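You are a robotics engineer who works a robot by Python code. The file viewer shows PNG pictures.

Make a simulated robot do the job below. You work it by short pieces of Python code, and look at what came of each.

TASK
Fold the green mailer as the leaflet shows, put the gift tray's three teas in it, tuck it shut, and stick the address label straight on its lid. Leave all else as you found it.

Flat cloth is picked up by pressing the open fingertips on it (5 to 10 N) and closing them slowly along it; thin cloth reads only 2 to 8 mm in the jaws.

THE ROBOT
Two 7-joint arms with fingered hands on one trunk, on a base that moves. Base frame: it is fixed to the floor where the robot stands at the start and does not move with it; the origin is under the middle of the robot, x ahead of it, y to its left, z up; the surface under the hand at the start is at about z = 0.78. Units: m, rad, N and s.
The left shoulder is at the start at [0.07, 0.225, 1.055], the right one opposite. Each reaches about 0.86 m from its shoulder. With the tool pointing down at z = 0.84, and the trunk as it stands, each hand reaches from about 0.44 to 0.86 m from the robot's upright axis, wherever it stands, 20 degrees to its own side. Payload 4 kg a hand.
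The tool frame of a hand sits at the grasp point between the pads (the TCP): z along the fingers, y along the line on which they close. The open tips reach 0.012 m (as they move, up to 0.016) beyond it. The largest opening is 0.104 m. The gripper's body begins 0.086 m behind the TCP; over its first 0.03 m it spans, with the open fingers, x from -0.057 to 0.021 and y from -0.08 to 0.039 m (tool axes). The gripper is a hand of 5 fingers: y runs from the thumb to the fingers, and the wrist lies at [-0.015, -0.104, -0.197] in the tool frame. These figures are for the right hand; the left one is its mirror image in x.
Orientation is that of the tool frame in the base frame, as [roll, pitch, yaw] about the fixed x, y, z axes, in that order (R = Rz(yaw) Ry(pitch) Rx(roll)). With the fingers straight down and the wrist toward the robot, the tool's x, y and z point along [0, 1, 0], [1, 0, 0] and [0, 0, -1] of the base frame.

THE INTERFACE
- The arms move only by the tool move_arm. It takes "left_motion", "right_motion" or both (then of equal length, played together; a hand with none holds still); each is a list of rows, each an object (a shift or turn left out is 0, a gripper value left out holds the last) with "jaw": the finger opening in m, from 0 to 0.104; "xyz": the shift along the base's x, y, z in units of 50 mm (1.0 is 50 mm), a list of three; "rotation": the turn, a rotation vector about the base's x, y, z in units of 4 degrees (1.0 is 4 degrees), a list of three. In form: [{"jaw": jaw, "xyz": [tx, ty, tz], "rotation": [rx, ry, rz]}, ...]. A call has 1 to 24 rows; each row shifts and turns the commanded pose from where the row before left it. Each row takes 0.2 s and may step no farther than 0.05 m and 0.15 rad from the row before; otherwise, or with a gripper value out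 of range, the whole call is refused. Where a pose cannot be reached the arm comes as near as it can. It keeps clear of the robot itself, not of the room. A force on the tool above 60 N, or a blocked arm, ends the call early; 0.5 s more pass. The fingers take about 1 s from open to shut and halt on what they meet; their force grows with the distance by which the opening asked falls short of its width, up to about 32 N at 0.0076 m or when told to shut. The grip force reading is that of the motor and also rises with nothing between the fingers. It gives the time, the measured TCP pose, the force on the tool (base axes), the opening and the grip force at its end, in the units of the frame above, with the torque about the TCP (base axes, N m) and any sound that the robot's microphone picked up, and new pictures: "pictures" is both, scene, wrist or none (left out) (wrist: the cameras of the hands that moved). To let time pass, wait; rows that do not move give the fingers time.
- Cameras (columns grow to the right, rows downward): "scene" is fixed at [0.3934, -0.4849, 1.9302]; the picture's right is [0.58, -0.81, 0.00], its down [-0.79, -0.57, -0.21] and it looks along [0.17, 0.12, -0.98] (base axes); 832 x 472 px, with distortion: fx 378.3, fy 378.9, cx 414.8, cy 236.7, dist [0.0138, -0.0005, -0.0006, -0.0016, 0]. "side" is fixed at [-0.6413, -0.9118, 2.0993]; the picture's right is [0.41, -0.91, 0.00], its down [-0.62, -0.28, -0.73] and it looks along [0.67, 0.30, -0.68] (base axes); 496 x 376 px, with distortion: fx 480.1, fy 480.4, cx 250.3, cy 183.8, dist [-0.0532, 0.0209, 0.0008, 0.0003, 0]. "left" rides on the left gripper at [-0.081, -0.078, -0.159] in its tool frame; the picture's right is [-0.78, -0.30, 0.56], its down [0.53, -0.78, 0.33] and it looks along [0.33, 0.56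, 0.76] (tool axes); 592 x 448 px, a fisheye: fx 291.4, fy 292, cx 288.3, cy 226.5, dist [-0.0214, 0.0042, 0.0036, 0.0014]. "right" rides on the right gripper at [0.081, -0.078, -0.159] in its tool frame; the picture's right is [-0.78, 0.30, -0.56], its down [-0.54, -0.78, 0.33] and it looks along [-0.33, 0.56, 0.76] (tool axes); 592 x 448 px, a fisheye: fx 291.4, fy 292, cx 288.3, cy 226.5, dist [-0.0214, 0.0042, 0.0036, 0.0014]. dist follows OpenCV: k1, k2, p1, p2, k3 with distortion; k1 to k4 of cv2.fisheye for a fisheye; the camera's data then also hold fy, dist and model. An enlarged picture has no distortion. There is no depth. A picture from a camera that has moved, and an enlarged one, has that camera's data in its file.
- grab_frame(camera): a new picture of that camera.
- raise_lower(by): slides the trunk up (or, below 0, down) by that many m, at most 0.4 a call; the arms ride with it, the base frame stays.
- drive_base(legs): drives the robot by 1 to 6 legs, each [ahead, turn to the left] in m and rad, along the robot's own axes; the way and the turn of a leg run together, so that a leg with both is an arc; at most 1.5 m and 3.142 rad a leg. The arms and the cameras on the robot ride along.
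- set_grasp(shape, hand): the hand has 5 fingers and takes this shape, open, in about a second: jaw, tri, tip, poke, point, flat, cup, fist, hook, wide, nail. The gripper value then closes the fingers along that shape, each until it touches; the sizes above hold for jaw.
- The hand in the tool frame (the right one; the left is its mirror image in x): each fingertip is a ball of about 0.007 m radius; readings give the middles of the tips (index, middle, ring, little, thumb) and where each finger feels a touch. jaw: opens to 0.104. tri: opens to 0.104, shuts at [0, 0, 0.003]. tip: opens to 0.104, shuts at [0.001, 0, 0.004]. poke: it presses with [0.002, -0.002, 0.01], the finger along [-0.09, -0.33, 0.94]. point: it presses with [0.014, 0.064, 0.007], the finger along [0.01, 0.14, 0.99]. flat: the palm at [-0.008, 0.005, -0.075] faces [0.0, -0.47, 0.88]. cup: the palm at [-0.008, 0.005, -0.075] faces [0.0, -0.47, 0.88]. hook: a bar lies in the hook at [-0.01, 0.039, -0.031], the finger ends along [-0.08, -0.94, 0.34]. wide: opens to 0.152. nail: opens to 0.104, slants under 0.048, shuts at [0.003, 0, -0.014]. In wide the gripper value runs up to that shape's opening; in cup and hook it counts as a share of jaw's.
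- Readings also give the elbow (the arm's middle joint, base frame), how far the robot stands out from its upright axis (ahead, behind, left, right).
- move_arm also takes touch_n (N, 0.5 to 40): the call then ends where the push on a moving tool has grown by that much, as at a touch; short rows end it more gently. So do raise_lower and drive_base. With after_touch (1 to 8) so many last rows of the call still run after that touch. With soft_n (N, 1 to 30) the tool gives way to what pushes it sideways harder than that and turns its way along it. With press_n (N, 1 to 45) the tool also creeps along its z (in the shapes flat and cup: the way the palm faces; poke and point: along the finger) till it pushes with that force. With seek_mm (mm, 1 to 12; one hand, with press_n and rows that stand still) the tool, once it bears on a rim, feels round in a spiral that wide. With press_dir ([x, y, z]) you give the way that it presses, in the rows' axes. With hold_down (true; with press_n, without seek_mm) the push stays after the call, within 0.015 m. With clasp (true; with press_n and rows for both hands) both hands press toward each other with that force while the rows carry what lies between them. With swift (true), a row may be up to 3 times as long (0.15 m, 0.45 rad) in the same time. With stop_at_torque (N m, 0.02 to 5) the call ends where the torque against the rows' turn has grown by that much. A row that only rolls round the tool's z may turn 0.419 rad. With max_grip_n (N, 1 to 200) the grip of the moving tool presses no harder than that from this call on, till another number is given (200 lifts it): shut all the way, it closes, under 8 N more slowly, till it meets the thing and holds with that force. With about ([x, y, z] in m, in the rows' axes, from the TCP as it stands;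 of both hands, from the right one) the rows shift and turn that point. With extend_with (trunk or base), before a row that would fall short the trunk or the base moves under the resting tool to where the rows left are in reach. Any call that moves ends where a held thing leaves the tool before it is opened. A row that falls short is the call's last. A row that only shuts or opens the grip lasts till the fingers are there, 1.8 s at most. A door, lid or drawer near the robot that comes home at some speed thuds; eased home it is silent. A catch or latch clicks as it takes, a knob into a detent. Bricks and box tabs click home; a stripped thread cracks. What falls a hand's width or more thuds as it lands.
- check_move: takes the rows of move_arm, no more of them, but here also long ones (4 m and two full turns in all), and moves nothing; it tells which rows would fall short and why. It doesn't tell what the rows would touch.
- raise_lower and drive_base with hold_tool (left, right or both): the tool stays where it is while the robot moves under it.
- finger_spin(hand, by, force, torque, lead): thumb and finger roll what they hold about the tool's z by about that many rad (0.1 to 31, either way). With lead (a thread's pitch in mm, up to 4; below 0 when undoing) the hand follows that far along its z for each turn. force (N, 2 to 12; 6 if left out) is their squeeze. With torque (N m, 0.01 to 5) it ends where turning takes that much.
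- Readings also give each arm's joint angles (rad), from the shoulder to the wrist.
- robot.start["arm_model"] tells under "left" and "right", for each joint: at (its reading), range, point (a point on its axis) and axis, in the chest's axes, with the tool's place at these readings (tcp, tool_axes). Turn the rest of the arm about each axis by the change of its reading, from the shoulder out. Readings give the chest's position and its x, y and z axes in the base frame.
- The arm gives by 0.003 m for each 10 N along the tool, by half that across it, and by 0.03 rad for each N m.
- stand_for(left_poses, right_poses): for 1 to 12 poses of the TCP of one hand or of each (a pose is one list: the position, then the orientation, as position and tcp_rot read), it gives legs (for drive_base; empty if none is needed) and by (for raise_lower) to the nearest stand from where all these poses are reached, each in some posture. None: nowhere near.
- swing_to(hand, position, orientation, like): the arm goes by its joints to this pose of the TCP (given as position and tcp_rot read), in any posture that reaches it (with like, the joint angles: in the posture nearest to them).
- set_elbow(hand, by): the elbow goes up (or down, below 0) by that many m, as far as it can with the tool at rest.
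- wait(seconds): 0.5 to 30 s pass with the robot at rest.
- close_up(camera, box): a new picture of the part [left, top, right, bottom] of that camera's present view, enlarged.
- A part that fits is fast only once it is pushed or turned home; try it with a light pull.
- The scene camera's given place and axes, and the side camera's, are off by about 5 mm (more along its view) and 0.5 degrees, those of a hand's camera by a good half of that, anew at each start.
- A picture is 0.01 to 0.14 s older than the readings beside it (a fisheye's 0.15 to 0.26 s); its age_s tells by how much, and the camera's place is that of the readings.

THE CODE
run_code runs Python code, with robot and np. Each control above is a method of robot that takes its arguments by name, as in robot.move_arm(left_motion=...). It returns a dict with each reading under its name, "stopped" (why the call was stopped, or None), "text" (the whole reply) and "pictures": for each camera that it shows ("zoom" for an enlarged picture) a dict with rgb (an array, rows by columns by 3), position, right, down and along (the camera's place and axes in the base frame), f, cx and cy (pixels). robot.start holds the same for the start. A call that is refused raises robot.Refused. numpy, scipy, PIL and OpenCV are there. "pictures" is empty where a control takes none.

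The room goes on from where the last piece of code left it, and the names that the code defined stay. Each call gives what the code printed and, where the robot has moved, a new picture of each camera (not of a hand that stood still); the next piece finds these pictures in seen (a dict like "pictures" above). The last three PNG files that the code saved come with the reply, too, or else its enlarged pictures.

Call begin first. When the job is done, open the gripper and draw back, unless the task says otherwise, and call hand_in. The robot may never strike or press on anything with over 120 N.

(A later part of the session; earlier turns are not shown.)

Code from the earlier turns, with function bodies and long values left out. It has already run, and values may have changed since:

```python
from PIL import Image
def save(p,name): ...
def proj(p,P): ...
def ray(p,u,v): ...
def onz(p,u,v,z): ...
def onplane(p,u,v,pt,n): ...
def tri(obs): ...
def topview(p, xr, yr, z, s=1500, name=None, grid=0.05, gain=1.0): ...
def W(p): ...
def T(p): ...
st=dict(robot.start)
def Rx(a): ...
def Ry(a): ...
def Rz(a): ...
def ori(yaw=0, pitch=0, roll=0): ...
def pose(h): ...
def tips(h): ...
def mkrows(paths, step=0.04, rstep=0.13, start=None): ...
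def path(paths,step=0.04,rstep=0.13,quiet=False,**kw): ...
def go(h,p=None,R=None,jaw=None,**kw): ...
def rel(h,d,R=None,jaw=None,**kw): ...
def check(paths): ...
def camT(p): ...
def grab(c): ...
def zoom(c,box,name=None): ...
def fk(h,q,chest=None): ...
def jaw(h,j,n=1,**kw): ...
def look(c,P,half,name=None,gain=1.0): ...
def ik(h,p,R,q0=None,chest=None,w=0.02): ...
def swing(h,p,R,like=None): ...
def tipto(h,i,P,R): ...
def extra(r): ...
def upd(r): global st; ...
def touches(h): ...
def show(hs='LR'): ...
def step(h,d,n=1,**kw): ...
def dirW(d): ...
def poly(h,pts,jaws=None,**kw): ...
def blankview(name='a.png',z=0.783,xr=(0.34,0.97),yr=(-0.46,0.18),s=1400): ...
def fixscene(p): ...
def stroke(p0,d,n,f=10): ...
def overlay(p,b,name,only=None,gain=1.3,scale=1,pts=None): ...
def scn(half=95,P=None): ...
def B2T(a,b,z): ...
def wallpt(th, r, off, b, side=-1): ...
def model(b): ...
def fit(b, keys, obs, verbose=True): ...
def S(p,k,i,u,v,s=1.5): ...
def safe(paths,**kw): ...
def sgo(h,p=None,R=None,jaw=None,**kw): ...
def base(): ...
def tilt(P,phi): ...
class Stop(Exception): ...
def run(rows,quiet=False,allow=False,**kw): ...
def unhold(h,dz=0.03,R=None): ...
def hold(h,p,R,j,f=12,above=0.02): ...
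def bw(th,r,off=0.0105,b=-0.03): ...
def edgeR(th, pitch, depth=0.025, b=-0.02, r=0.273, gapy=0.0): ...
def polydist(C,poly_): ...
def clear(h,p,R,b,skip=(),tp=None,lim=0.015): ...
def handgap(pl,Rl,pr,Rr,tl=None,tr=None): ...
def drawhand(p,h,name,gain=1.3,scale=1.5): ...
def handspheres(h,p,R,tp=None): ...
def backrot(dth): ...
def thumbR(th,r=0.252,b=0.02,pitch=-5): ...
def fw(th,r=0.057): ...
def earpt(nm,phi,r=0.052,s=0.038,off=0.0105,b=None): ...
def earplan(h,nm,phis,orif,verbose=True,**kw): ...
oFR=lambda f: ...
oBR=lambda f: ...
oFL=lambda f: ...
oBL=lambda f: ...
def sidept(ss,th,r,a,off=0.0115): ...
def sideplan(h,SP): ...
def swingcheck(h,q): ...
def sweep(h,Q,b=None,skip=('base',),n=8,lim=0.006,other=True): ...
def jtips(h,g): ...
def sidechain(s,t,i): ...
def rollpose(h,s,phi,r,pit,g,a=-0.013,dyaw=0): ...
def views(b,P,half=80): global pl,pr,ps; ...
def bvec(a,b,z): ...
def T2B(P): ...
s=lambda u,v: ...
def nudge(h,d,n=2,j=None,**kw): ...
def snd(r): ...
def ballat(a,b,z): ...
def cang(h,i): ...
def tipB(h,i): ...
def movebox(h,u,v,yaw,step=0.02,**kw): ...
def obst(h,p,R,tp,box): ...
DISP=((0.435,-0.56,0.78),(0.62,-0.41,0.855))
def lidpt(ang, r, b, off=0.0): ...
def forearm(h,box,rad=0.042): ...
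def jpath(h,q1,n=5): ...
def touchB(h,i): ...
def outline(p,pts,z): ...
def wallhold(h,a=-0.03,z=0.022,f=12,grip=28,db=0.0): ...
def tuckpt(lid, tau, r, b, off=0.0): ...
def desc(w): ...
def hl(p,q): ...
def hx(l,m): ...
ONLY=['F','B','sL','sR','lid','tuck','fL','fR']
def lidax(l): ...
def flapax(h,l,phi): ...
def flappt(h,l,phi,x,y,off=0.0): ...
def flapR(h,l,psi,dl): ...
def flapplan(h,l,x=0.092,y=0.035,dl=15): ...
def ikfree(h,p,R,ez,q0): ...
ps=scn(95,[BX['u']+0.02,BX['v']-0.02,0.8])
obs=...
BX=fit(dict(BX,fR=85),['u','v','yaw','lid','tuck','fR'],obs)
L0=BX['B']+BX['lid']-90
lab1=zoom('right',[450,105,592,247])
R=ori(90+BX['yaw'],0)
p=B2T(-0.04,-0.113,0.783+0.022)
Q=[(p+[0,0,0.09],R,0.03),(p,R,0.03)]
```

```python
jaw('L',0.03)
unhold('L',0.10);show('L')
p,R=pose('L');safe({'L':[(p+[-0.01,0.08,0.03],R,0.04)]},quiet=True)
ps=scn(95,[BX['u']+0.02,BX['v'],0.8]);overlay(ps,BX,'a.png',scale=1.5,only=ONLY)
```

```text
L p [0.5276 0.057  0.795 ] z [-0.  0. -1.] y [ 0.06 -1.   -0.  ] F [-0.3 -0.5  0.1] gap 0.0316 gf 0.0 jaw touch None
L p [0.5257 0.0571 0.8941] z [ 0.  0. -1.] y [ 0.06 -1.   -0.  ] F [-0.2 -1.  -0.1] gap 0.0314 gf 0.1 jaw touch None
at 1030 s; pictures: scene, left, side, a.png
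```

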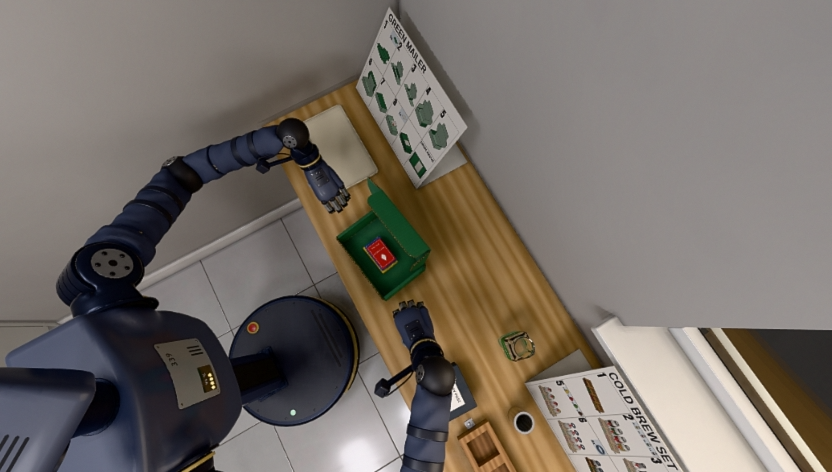

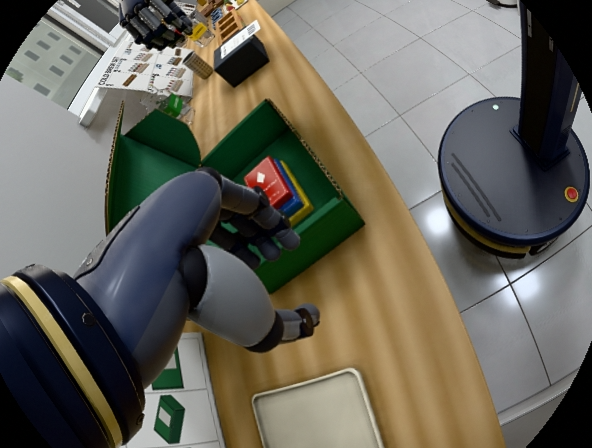

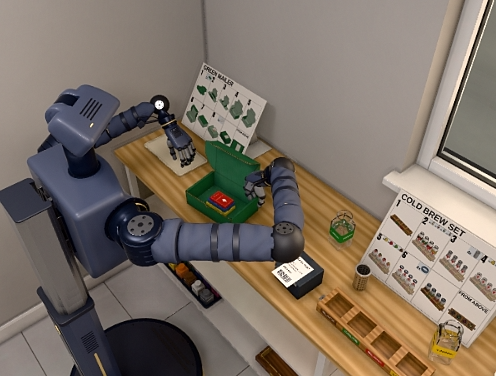

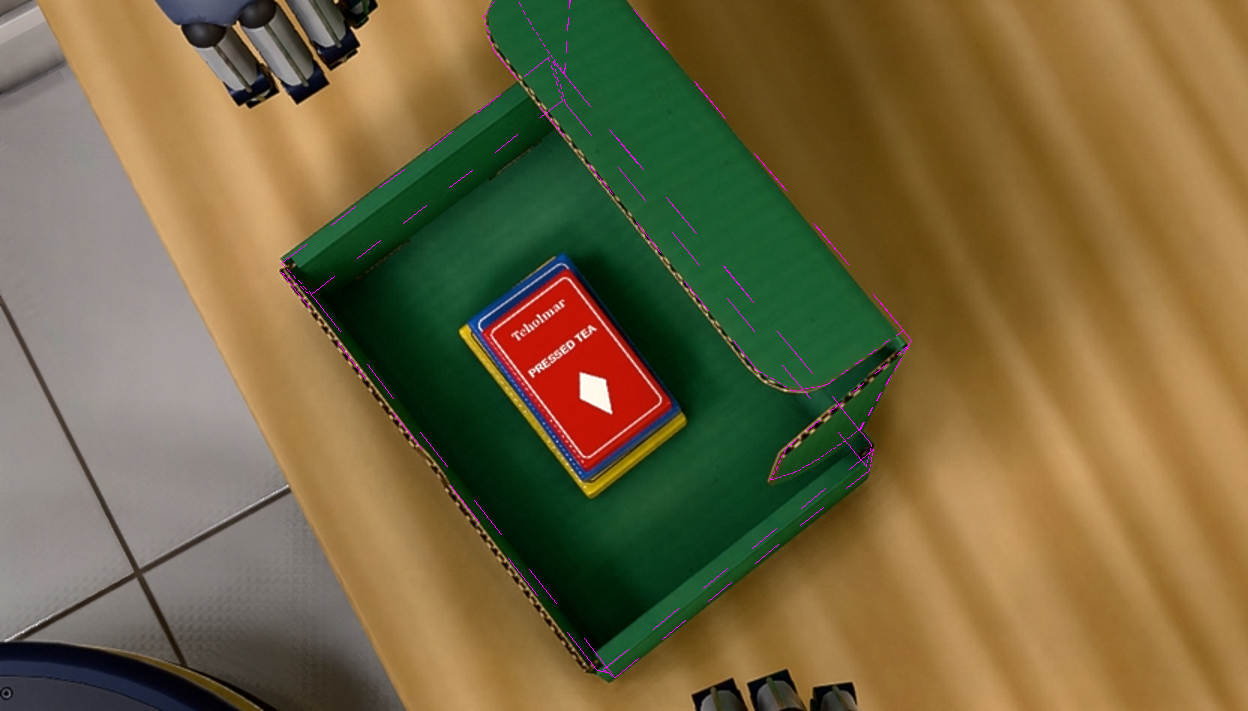

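```python
BX.update(u=0.576,v=-0.0505,yaw=9.4)
wallhold('R',a=-0.04,z=0.026)
print(st['right_joint angles'],forearm('R',DISP))
ps=scn(105,[BX['u']+0.02,BX['v']+0.04,0.8]);overlay(ps,BX,'a.png',scale=1.5,only=ONLY)
```

```text
{}
R p [ 0.5527 -0.169   0.8083] z [ 0.01  0.   -1.  ] y [-0.17  0.99 -0.  ] F [ 0.2 -0.1  0.1] gap 0.0063 gf 27.9 jaw touch [[0.0054, 0.0056, 0.0043], [-0.0099, 0.0046, 0.0023], [-0.0266, 0.0028, -0.0005], [-0.0425, 0.0021, -0.0119], [0.0008, -0.0042, 0.0021]]
  >> right_still pressing with: 12
R p [ 0.5543 -0.168   0.8076] z [ 0.01  0.   -1.  ] y [-0.17  0.99  0.  ] F [ 0.  -1.2 10.8] gap 0.0059 gf 28.1 jaw touch [[0.0067, 0.0049, 0.0036], [-0.0092, 0.0042, 0.0029], [-0.0273, 0.0031, -0.0019], [-0.0416, 0.0024, -0.0128], [0.0009, -0.0043, 0.0018]]
[1.248, 0.449, -1.751, 1.288, 2.007, -0.817, -1.18] (array([ 0.585, -0.269,  1.005]), array([ 0.398, -0.487,  1.122]), 157)
at 1037 s; pictures: scene, right, side, a.png
```

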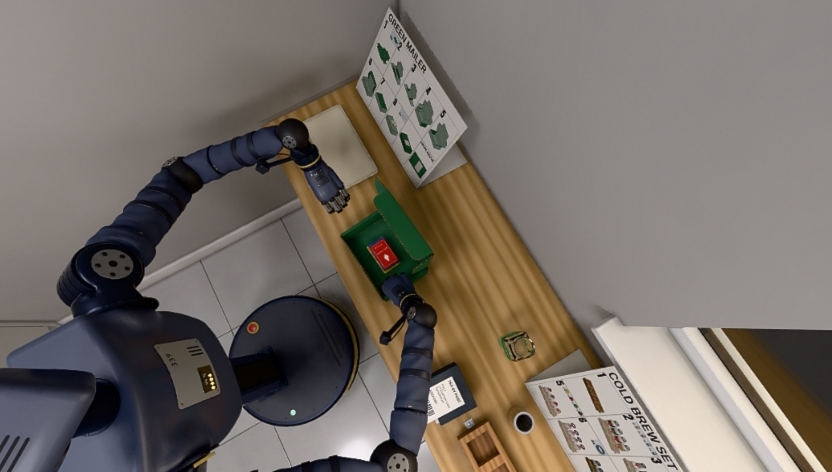

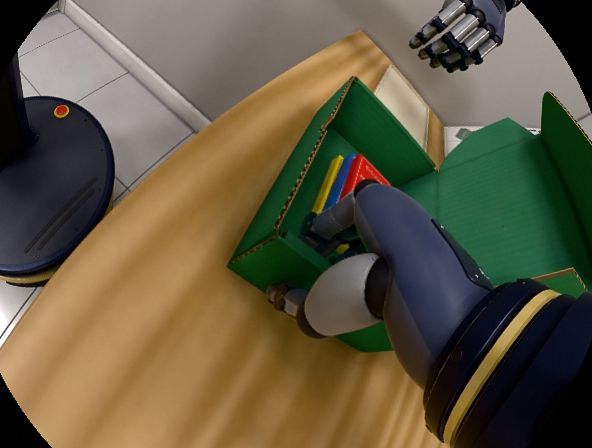

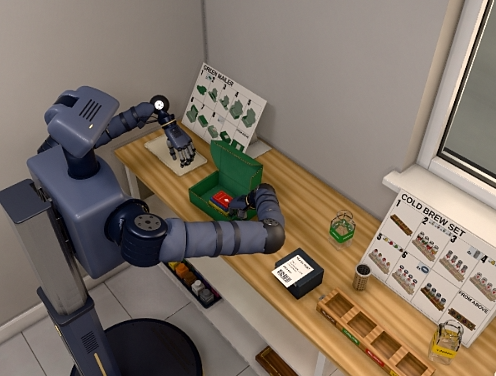

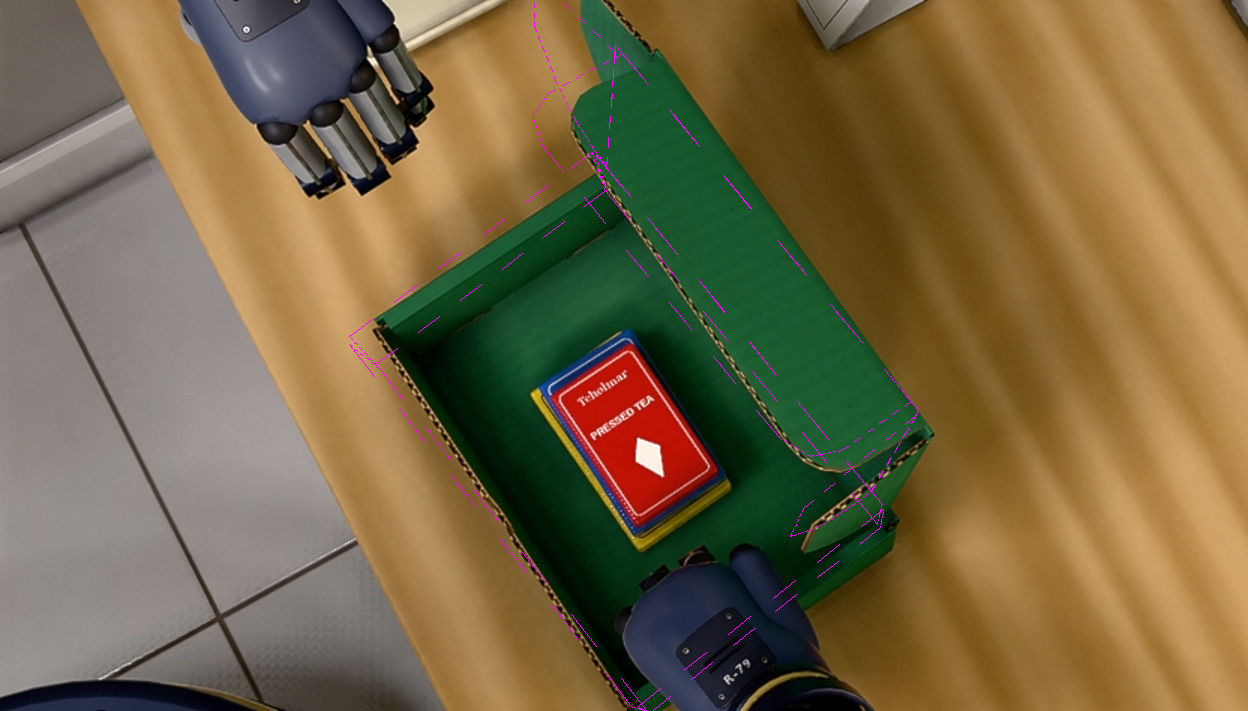

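```python
obs=[S(ps,'F',1,375,331),S(ps,'F',(1,2),610,688),S(ps,'sL',2,375,321),S(ps,'sR',0,893,549),S(ps,'lid',2,933,433),S(ps,'lid',1,655,52),S(ps,'fR',5,812,525),S(ps,'fR',4,803,552),S(ps,'tuck',(4,3),600,178),S(ps,'tuck',(4,3),770,423)]
BX=fit(BX,['u','v','yaw','lid','tuck','fR'],obs)
L0=BX['B']+BX['lid']-90
overlay(ps,BX,'a.png',scale=1.5,only=ONLY)
dl=2
R=flapR('L',L0,22,dl);pg=flappt('L',L0,0,0.096,0.035)-R@[0,0,0.003];e,m=flapax('L',L0,0)
A=[(pg+e*0.06+[-0.02,0.01,0.05],flapR('L',L0,18,20),0.04),(pg+e*0.06,R,0.04),(pg,R,0.04)]
F1=[]
for phi,psi in[(10,36),(25,52),(45,66),(65,72),(85,86),(102,97),(116,106)]:
    R=flapR('L',L0,psi,dl);F1.append((flappt('L',L0,phi,0.096,0.035)-R@[0,0,0.003],R,0.0))
print(sweep('L',A))
for w,phi in zip(F1,[10,25,45,65,85,102,116]):
    print(phi,clear('L',w[0],w[1],dict(BX,fL=phi),tp=jtips('L',0.002),lim=0.008),handgap(w[0],w[1],*pose('R')))
check({'L':A+F1});print(st['left_joint angles'],T(st['left_elbow']))
```

```text
{'u': 0.5828, 'v': -0.0559, 'yaw': 5.6, 'lid': -7.7, 'tuck': 73.3, 'fR': 90.1} res [-0.4  0.6  0.3 -2.  -0.6 -0.5  0.  -0.5  1.3  0.2 -0.1 -1.7 -0.2  0.8
  0.1  0.2  0.2 -0.9 -0.  -1.5  0.8  0.1 -0.5  0.5]
{}
10 [('fL', 'tip4', -4)] ('tip4', 'palm', 200)
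25 [('fL', 'tip3', -4)] ('thumb', 'palm', 187)
45 [('fL', 'tip4', -4)] ('thumb', 'palm', 172)
65 [('fL', 'tip4', -5)] ('thumb', 'palm', 159)
85 [('fL', 'tip4', -5)] ('wrist', 'palm', 115)
102 [('fL', 'tip4', -5)] ('wrist', 'palm', 78)
116 [('fL', 'tip4', -6)] ('wrist', 'palm', 47)
CHECK every row is in reach
left fingertips at the last pose, as now bent (base frame): [[0.594, -0.204, 0.956], [0.591, -0.204, 0.939], [0.585, -0.202, 0.924], [0.571, -0.198, 0.911], [0.589, -0.259, 0.948]]
[0.579, 0.822, -0.412, 1.637, 1.546, -1.587, -1.087] [0.2359932  0.32421109 1.042     ]
at 1037 s; pictures: scene, side, a.png
```

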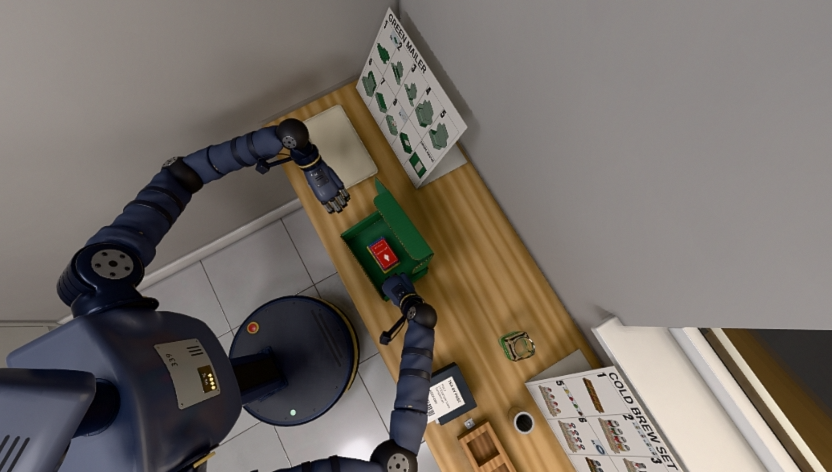

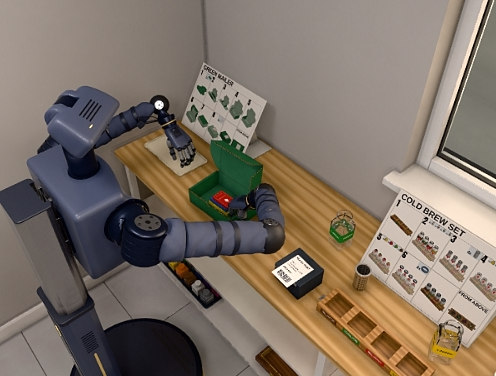

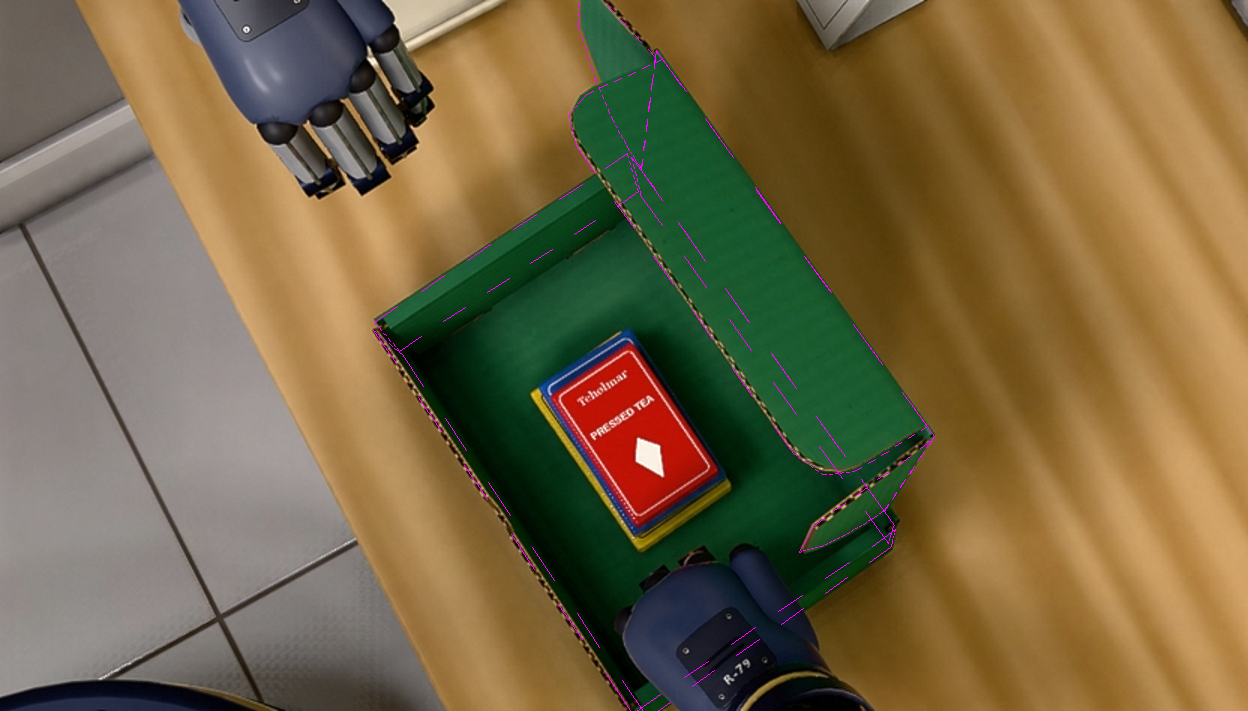

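```python
for w in A[:2]:
    safe({'L':[w]},step=0.025,quiet=True);print(st['left_joint angles'],T(st['left_elbow']))
show('L')
pl=grab('left');overlay(pl,BX,'a.png',scale=1.5,only=ONLY)
check({'L':A[2:]+F1});
```

```text
>> right_still pressing with: 12
[0.227, 0.799, -0.068, 1.688, 1.374, -0.756, 0.871] [0.16924277 0.32088998 1.0027    ]
  >> right_still pressing with: 12
[0.155, 0.539, 0.005, 1.515, 1.609, -0.569, 0.539] [0.16063824 0.25321271 0.9452    ]
L p [0.6517 0.1539 0.9439] z [ 0.45 -0.89 -0.09] y [ 0.87  0.46 -0.14] F [-0.  -0.4  0.2] gap 0.0408 gf 0.1 jaw touch None
CHECK every row is in reach
left fingertips at the last pose, as now bent (base frame): [[0.592, -0.205, 0.958], [0.589, -0.205, 0.941], [0.583, -0.203, 0.926], [0.568, -0.199, 0.912], [0.587, -0.26, 0.95]]
at 1043 s; pictures: scene, left, side, a.png
```

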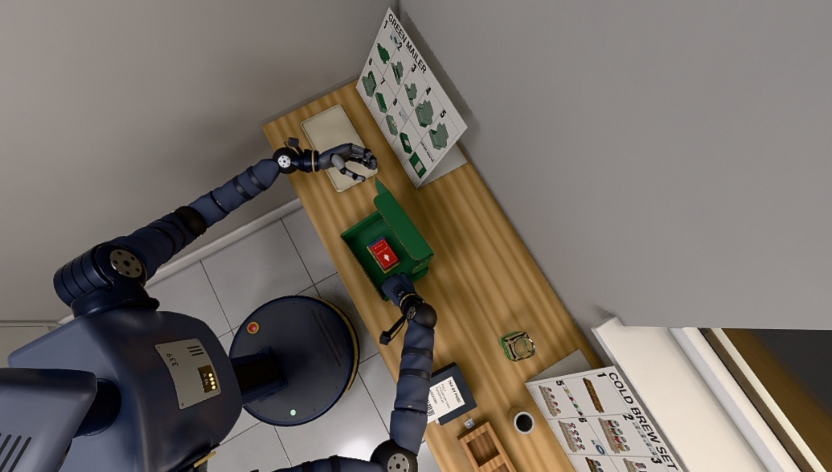

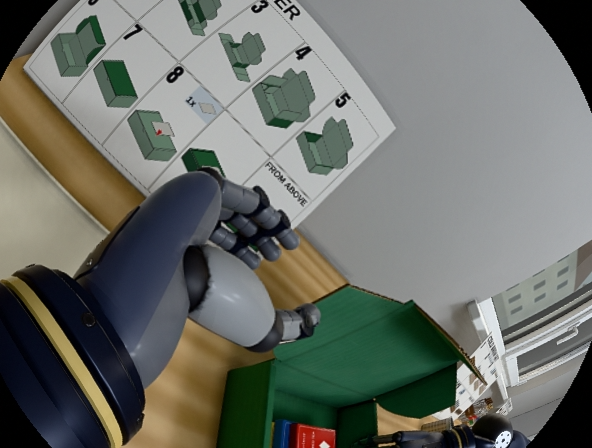

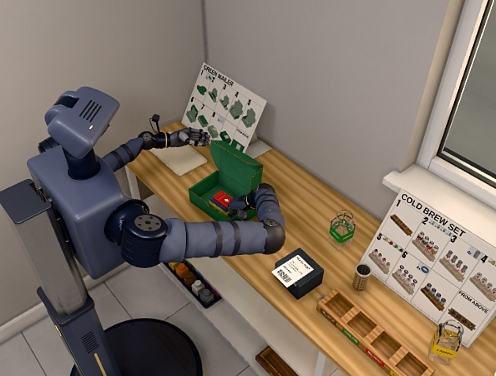

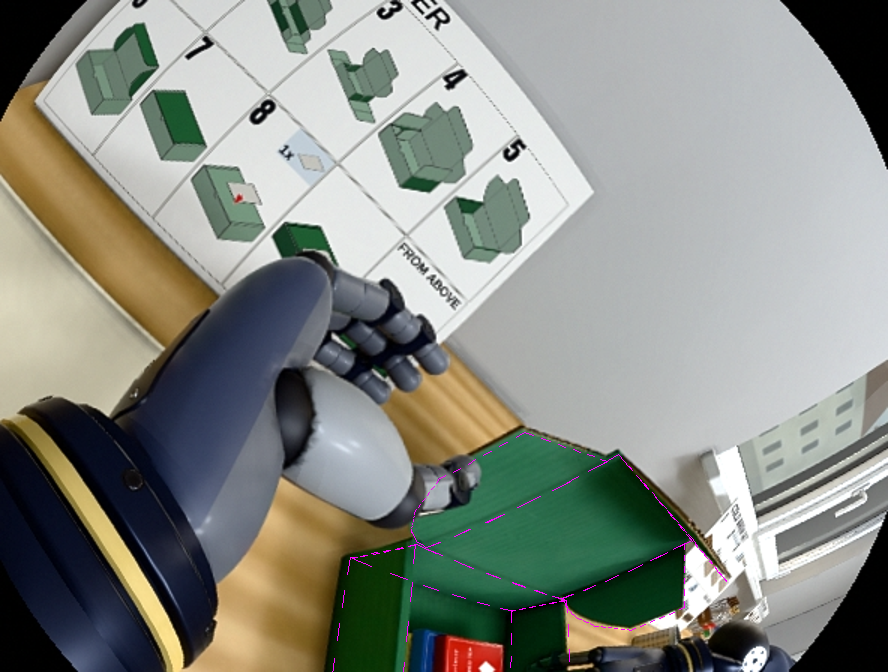

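```python
safe({'L':A[2:]},step=0.015,quiet=True)
jaw('L',0.012);jaw('L',0.0,max_grip_n=30)
for w in F1[:6]:
    safe({'L':[w]},step=0.008,rstep=0.08);print(st['left_joint angles'][4:],T(st['left_elbow']))
pl=grab('left');overlay(pl,dict(BX,fL=102),'a.png',scale=1.5,only=ONLY)
ps=scn(105,[BX['u']+0.02,BX['v']+0.04,0.8]);overlay(ps,dict(BX,fL=102),'b.png',scale=1.5,only=ONLY)
```

```text
>> right_still pressing with: 12
  >> right_still pressing with: 12
L p [0.6555 0.0954 0.9479] z [ 0.45 -0.89 -0.09] y [ 0.88  0.46 -0.13] F [ 0.4  0.7 -0.3] gap 0.0121 gf 4.7 jaw touch [[-0.0064, 0.0039, 0.001], [0.0112, 0.0038, 0.001], [0.0283, 0.0045, -0.0007], [0.0437, 0.0084, -0.0144], [-0.0013, 0.0008, 0.0016]]
  >> right_still pressing with: 12
L p [0.6565 0.0945 0.9487] z [ 0.45 -0.89 -0.09] y [ 0.88  0.46 -0.13] F [1.  0.6 0. ] gap 0.0063 gf 30.0 jaw touch [[-0.003, 0.0037, 0.0022], [0.0109, 0.0039, 0.0009], [0.0278, 0.0041, -0.0025], [0.0429, 0.0086, -0.0134], [-0.0003, 0.0005, 0.0005]]
  >> right_still pressing with: 12
L p [0.6493 0.0919 0.9481] z [ 0.65 -0.75 -0.11] y [ 0.74  0.66 -0.11] F [ 2.1 -0.1  7.4] gap 0.0058 gf 30.0 jaw touch [[-0.004, 0.0036, 0.0016], [0.0102, 0.0042, 0.001], [0.0291, 0.0047, -0.0021], [0.0428, 0.0083, -0.0129], [-0.0018, 0.0004, 0.0005]]
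[0.717, -0.466, 1.148] [0.13907717 0.17143906 0.9055    ]
  >> right_still pressing with: 12
L p [0.6434 0.0871 0.9495] z [ 0.83 -0.54 -0.15] y [ 0.53  0.84 -0.09] F [ 1.7 -1.7  7.8] gap 0.0056 gf 29.6 jaw touch [[-0.0039, 0.0039, 0.0016], [0.0101, 0.004, 0.001], [0.0275, 0.0045, -0.0022], [0.0431, 0.0076, -0.0131], [-0.001, -0.0001, 0.0017]]
[0.03, -0.494, 1.478] [0.12237988 0.07118991 0.8928    ]
  >> right_still pressing with: 12
L p [0.6311 0.079  0.9489] z [ 0.93 -0.33 -0.17] y [ 0.32  0.95 -0.06] F [ 2.1 -1.8  7.3] gap 0.0056 gf 30.2 jaw touch [[-0.005, 0.0028, 0.0017], [0.0105, 0.0031, 0.0016], [0.0284, 0.0056, -0.0011], [0.0427, 0.0088, -0.0123], [-0.0011, -0.0006, 0.0017]]
[-0.782, -0.799, 2.45] [0.12493804 0.14189561 0.8953    ]
  >> right_still pressing with: 12
L p [0.6262 0.0736 0.9503] z [ 0.96 -0.2  -0.18] y [ 0.2   0.98 -0.05] F [1.1 1.  4.9] gap 0.0058 gf 30.1 jaw touch [[-0.0046, 0.0034, 0.0024], [0.0096, 0.0024, 0.0021], [0.0285, 0.0038, 0.0009], [0.0425, 0.007, -0.0123], [-0.0005, 0.0005, 0.0017]]
[-0.951, -0.951, 2.529] [0.13117155 0.11787992 0.8972    ]
  >> right_still pressing with: 12
L p [0.623  0.0576 0.95  ] z [ 0.98  0.03 -0.18] y [-0.03  1.   -0.01] F [-0.2  4.3  4.9] gap 0.0058 gf 29.9 jaw touch [[-0.0048, 0.0037, 0.0027], [0.0099, 0.0034, 0.0019], [0.0265, 0.0036, 0.0013], [0.0424, 0.0035, -0.0121], [-0.0011, 0.0, -0.0005]]
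[-1.22, -1.201, 2.639] [0.15555295 0.07363891 0.8985    ]
  >> right_still pressing with: 12
L p [0.6275 0.045  0.9478] z [ 0.96  0.22 -0.18] y [-0.22  0.98  0.01] F [0.  4.7 1.5] gap 0.0057 gf 29.4 jaw touch [[-0.0049, 0.003, 0.0029], [0.0102, 0.0032, 0.0028], [0.0274, 0.0031, 0.0008], [0.0423, 0.0023, -0.0122], [-0.0009, 0.0004, -0.0001]]
[-1.319, -1.457, 2.744] [0.19471963 0.05802893 0.9082    ]
at 1054 s; pictures: scene, left, side, a.png, b.png
```

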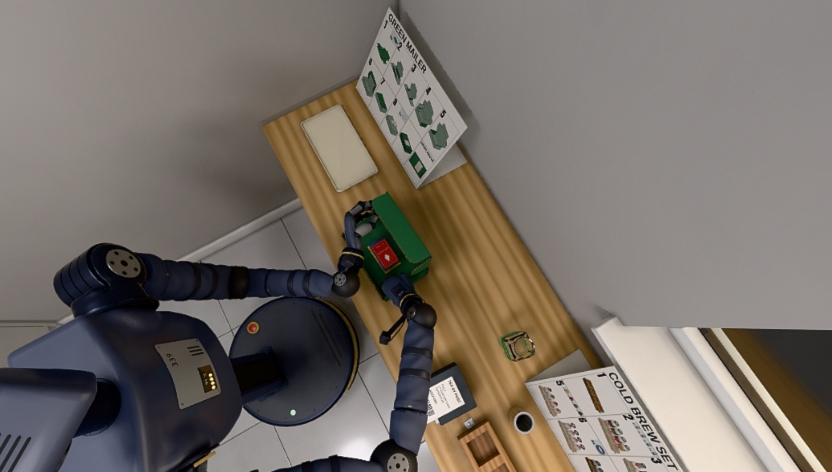

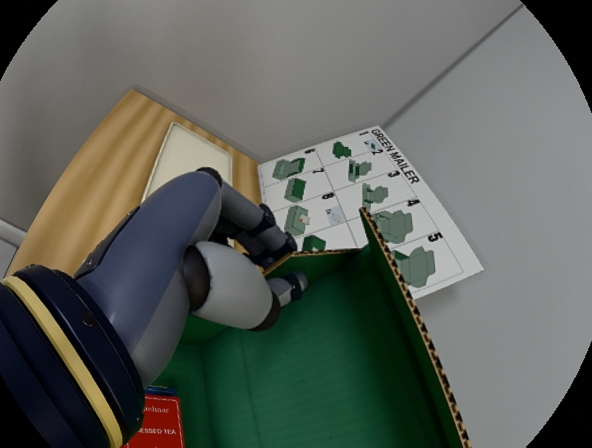

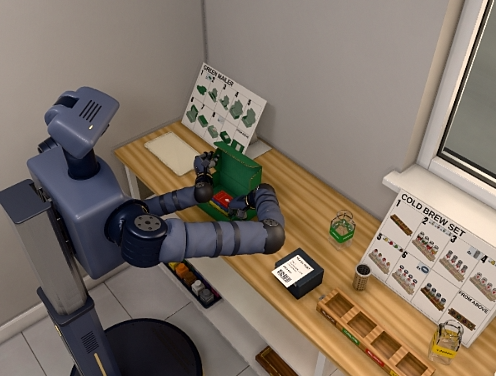

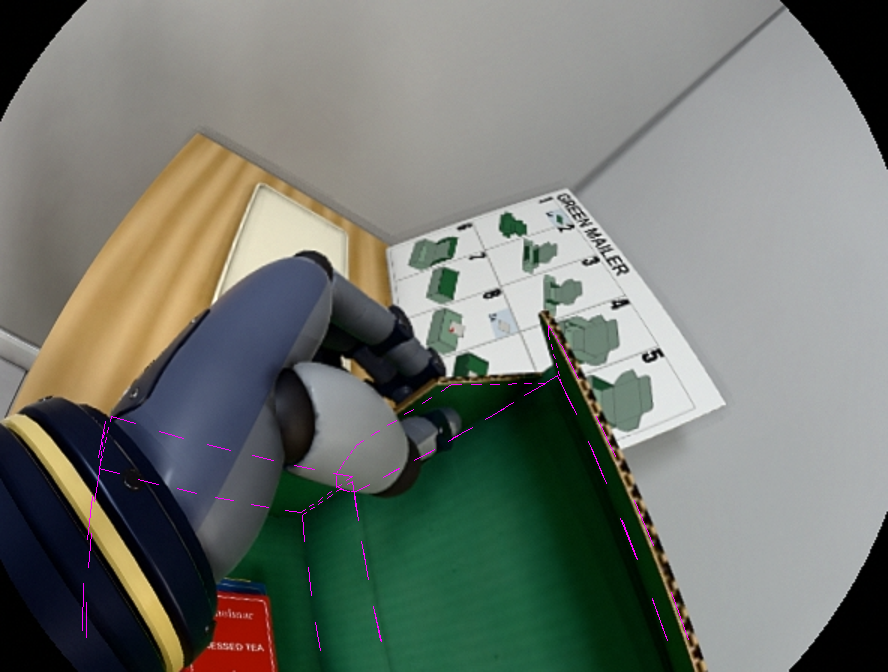

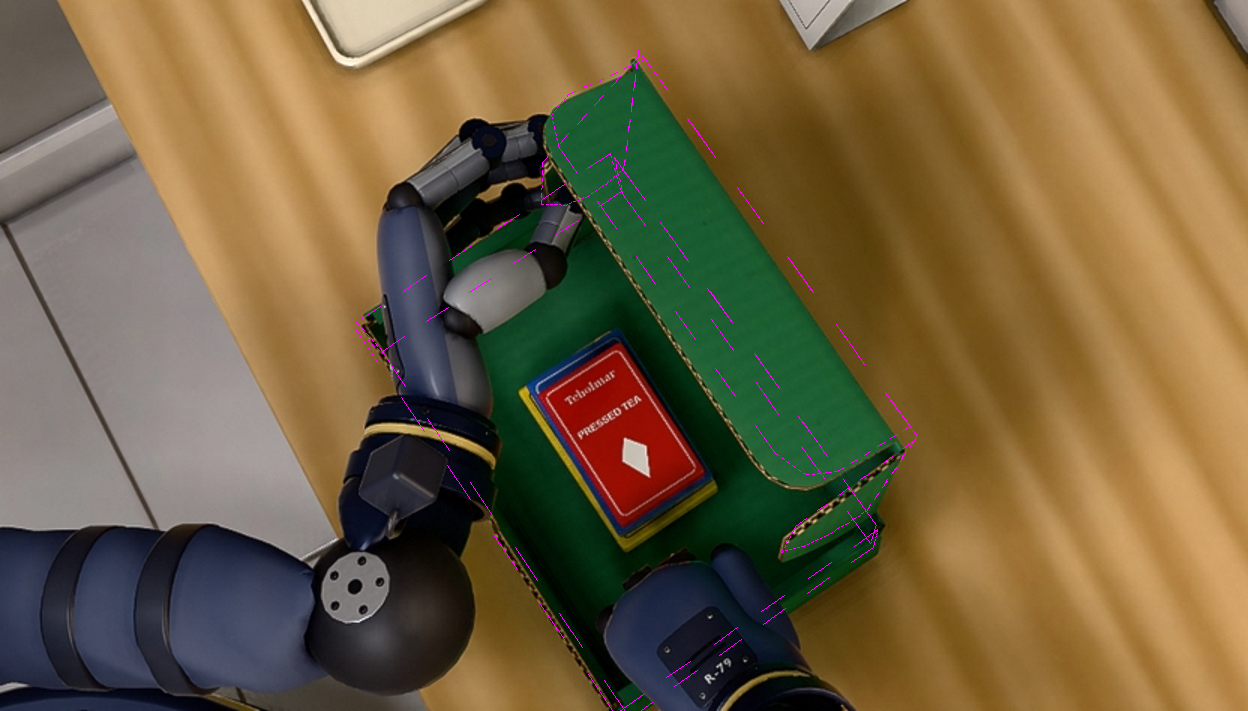

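```python
F4=[]
for phi,psi,g in[(100,95,0.015),(100,92,0.04),(110,92,0.04),(120,92,0.04),(126,92,0.04)]:
    R=flapR('L',L0,psi,dl);tp=jtips('L',g)
    F4.append((flappt('L',L0,phi,0.102,0.04,0.0085)-R@tp[0],R,g))
    print(phi,clear('L',F4[-1][0],R,dict(BX,fL=phi),tp=tp,lim=0.01),handgap(F4[-1][0],R,*pose('R')))
for w in F4:
    safe({'L':[w]},step=0.005,rstep=0.05)
print(st['left_joint angles'])
pl=grab('left');overlay(pl,dict(BX,fL=118),'a.png',scale=1.5,only=ONLY)
ps=scn(60,flappt('L',L0,90,0.1,0.03));overlay(ps,dict(BX,fL=118),'b.png',scale=1.5,only=ONLY)
```

```text
100 [('fL', 'tip0', 2)] ('wrist', 'palm', 83)
100 [('fL', 'tip1', 0)] ('wrist', 'palm', 84)
110 [('fL', 'tip1', 1)] ('wrist', 'palm', 80)
120 [('fL', 'tip1', 1)] ('wrist', 'palm', 75)
126 [('fL', 'tip1', 1)] ('wrist', 'palm', 72)
  >> right_still pressing with: 12
L p [0.62   0.0382 0.9512] z [ 0.97  0.18 -0.19] y [-0.18  0.98  0.01] F [ 0.4  1.4 -0.8] gap 0.0139 gf 0.0 jaw touch [[-0.0047, 0.0068, 0.0043], [0.0095, 0.007, 0.0025], None, None, None]
  >> right_still pressing with: 12
L p [0.6206 0.0288 0.9522] z [ 0.97  0.13 -0.19] y [-0.13  0.99  0.01] F [-0.4  1.9  1.3] gap 0.0414 gf 0.1 jaw touch [[-0.0058, 0.0216, 0.004], [0.0103, 0.0221, 0.0033], None, None, None]
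  >> right_still pressing with: 12
L p [0.6221 0.0187 0.9513] z [ 0.97  0.13 -0.19] y [-0.13  0.99  0.01] F [-0.1  3.   0.6] gap 0.0391 gf 0.0 jaw touch [[-0.0062, 0.022, 0.0066], [0.0097, 0.021, 0.0055], None, None, None]
  >> right_still pressing with: 12
L p [0.6251 0.0137 0.9511] z [ 0.98  0.13 -0.18] y [-0.13  0.99  0.  ] F [0.  3.3 1.3] gap 0.0402 gf 0.0 jaw touch [[-0.0055, 0.0222, 0.0057], [0.0117, 0.0211, 0.0054], None, None, None]
  >> right_still pressing with: 12
L p [0.6259 0.0089 0.9509] z [ 0.98  0.12 -0.18] y [-0.12  0.99  0.01] F [-0.5  2.7  1.4] gap 0.0398 gf 0.1 jaw touch [[-0.0053, 0.0236, 0.0069], [0.0112, 0.0221, 0.0072], None, None, None]
[0.272, -0.021, -0.658, 1.609, -1.248, -1.491, 2.745]
at 1058 s; pictures: scene, left, side, a.png, b.png
```

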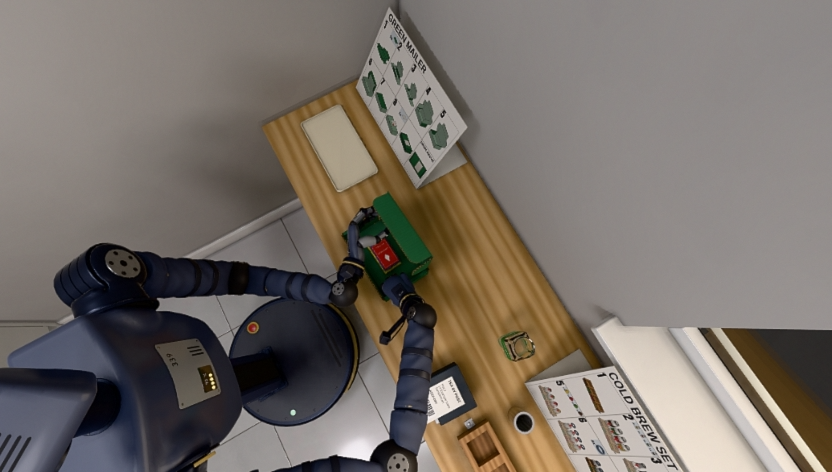

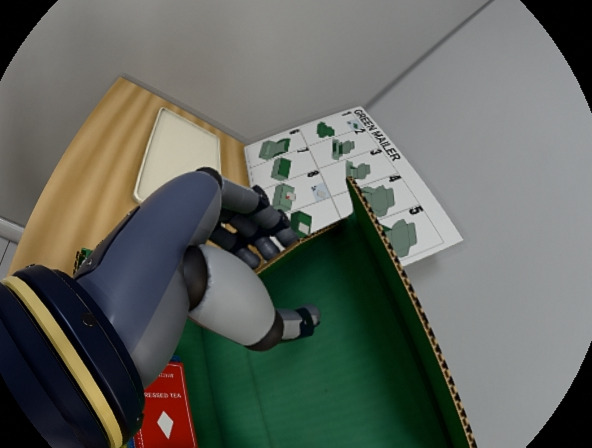

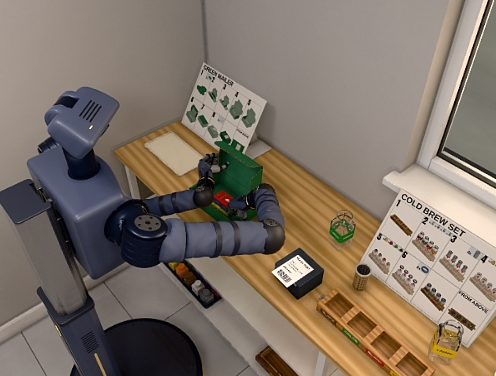

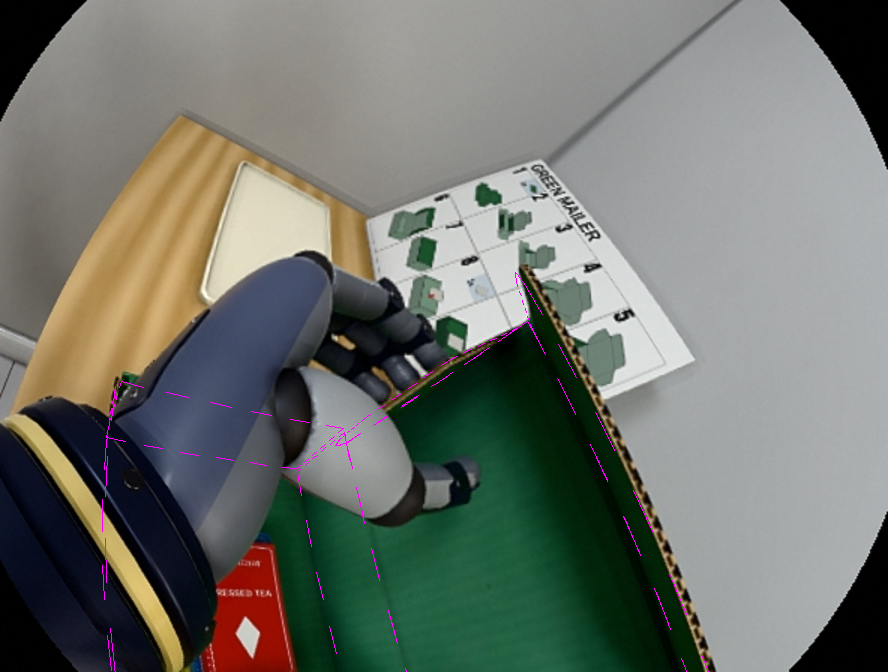

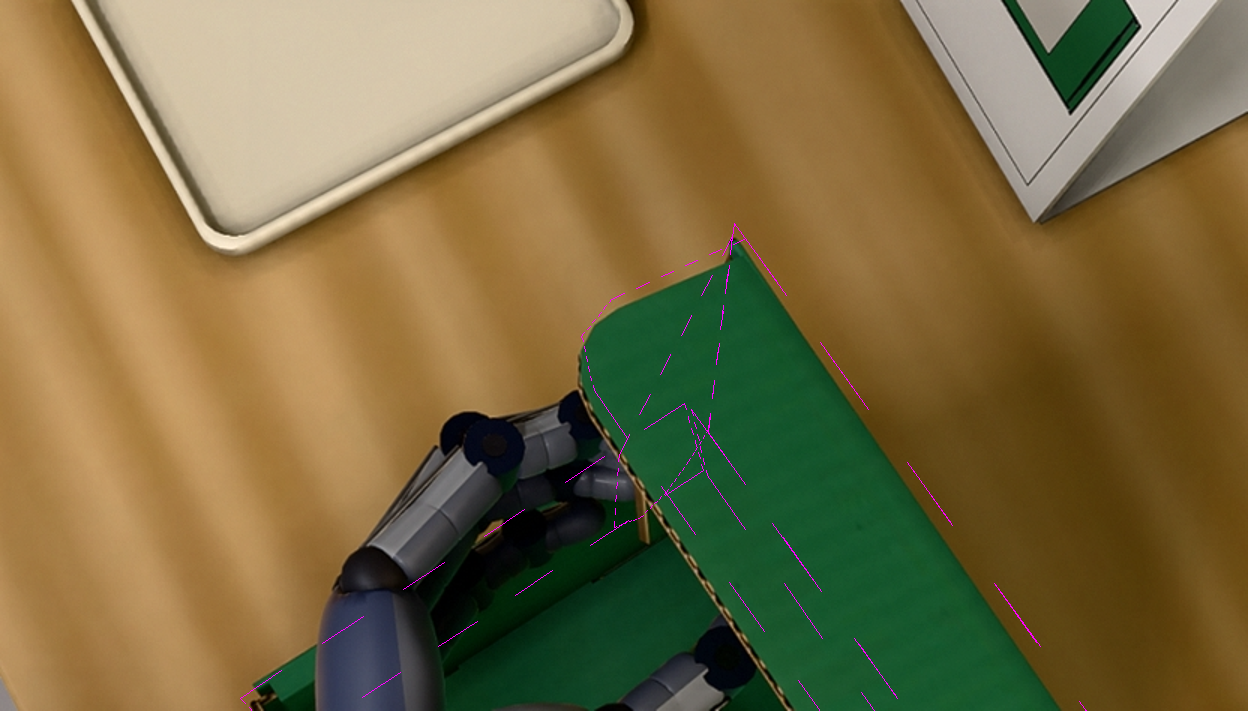

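```python
safe({'L':[F4[2],F4[1]]},step=0.012,quiet=True)
R=flapR('L',L0,80,dl);safe({'L':[(flappt('L',L0,82,0.098,0.03,0.0)-R@[0,0,0.003],R,0.04)]},step=0.012)
p,R=pose('L')
Q=[(p-R[:,2]*0.05,R,0.04),(p-R[:,2]*0.06+[0,0.05,0.02],flapR('L',L0,65,dl),0.04)]
print(sweep('L',Q,b=dict(BX,fL=85)))
safe({'L':Q},step=0.02);print(st['left_joint angles'])
ps=scn(105,[BX['u']+0.02,BX['v']+0.02,0.8]);overlay(ps,dict(BX,fL=85),'a.png',scale=1.5,only=ONLY)
pl=grab('left');overlay(pl,dict(BX,fL=85),'c.png',scale=1.5,only=ONLY)
```

```text
>> right_still pressing with: 12
  >> right_still pressing with: 12
L p [0.6313 0.0593 0.9522] z [ 0.98 -0.08 -0.18] y [ 0.08  1.   -0.02] F [-0.2 -0.4 -1.3] gap 0.0389 gf 0.0 jaw touch None
{}
  >> right_still pressing with: 12
L p [0.5719 0.112  0.982 ] z [ 0.93 -0.33 -0.16] y [ 0.33  0.94 -0.06] F [-0.3  0.5  0. ] gap 0.0388 gf 0.1 jaw touch None
[-0.038, 0.565, -0.422, 2.176, -0.681, -1.04, 2.662]
at 1062 s; pictures: scene, left, side, a.png, c.png
```

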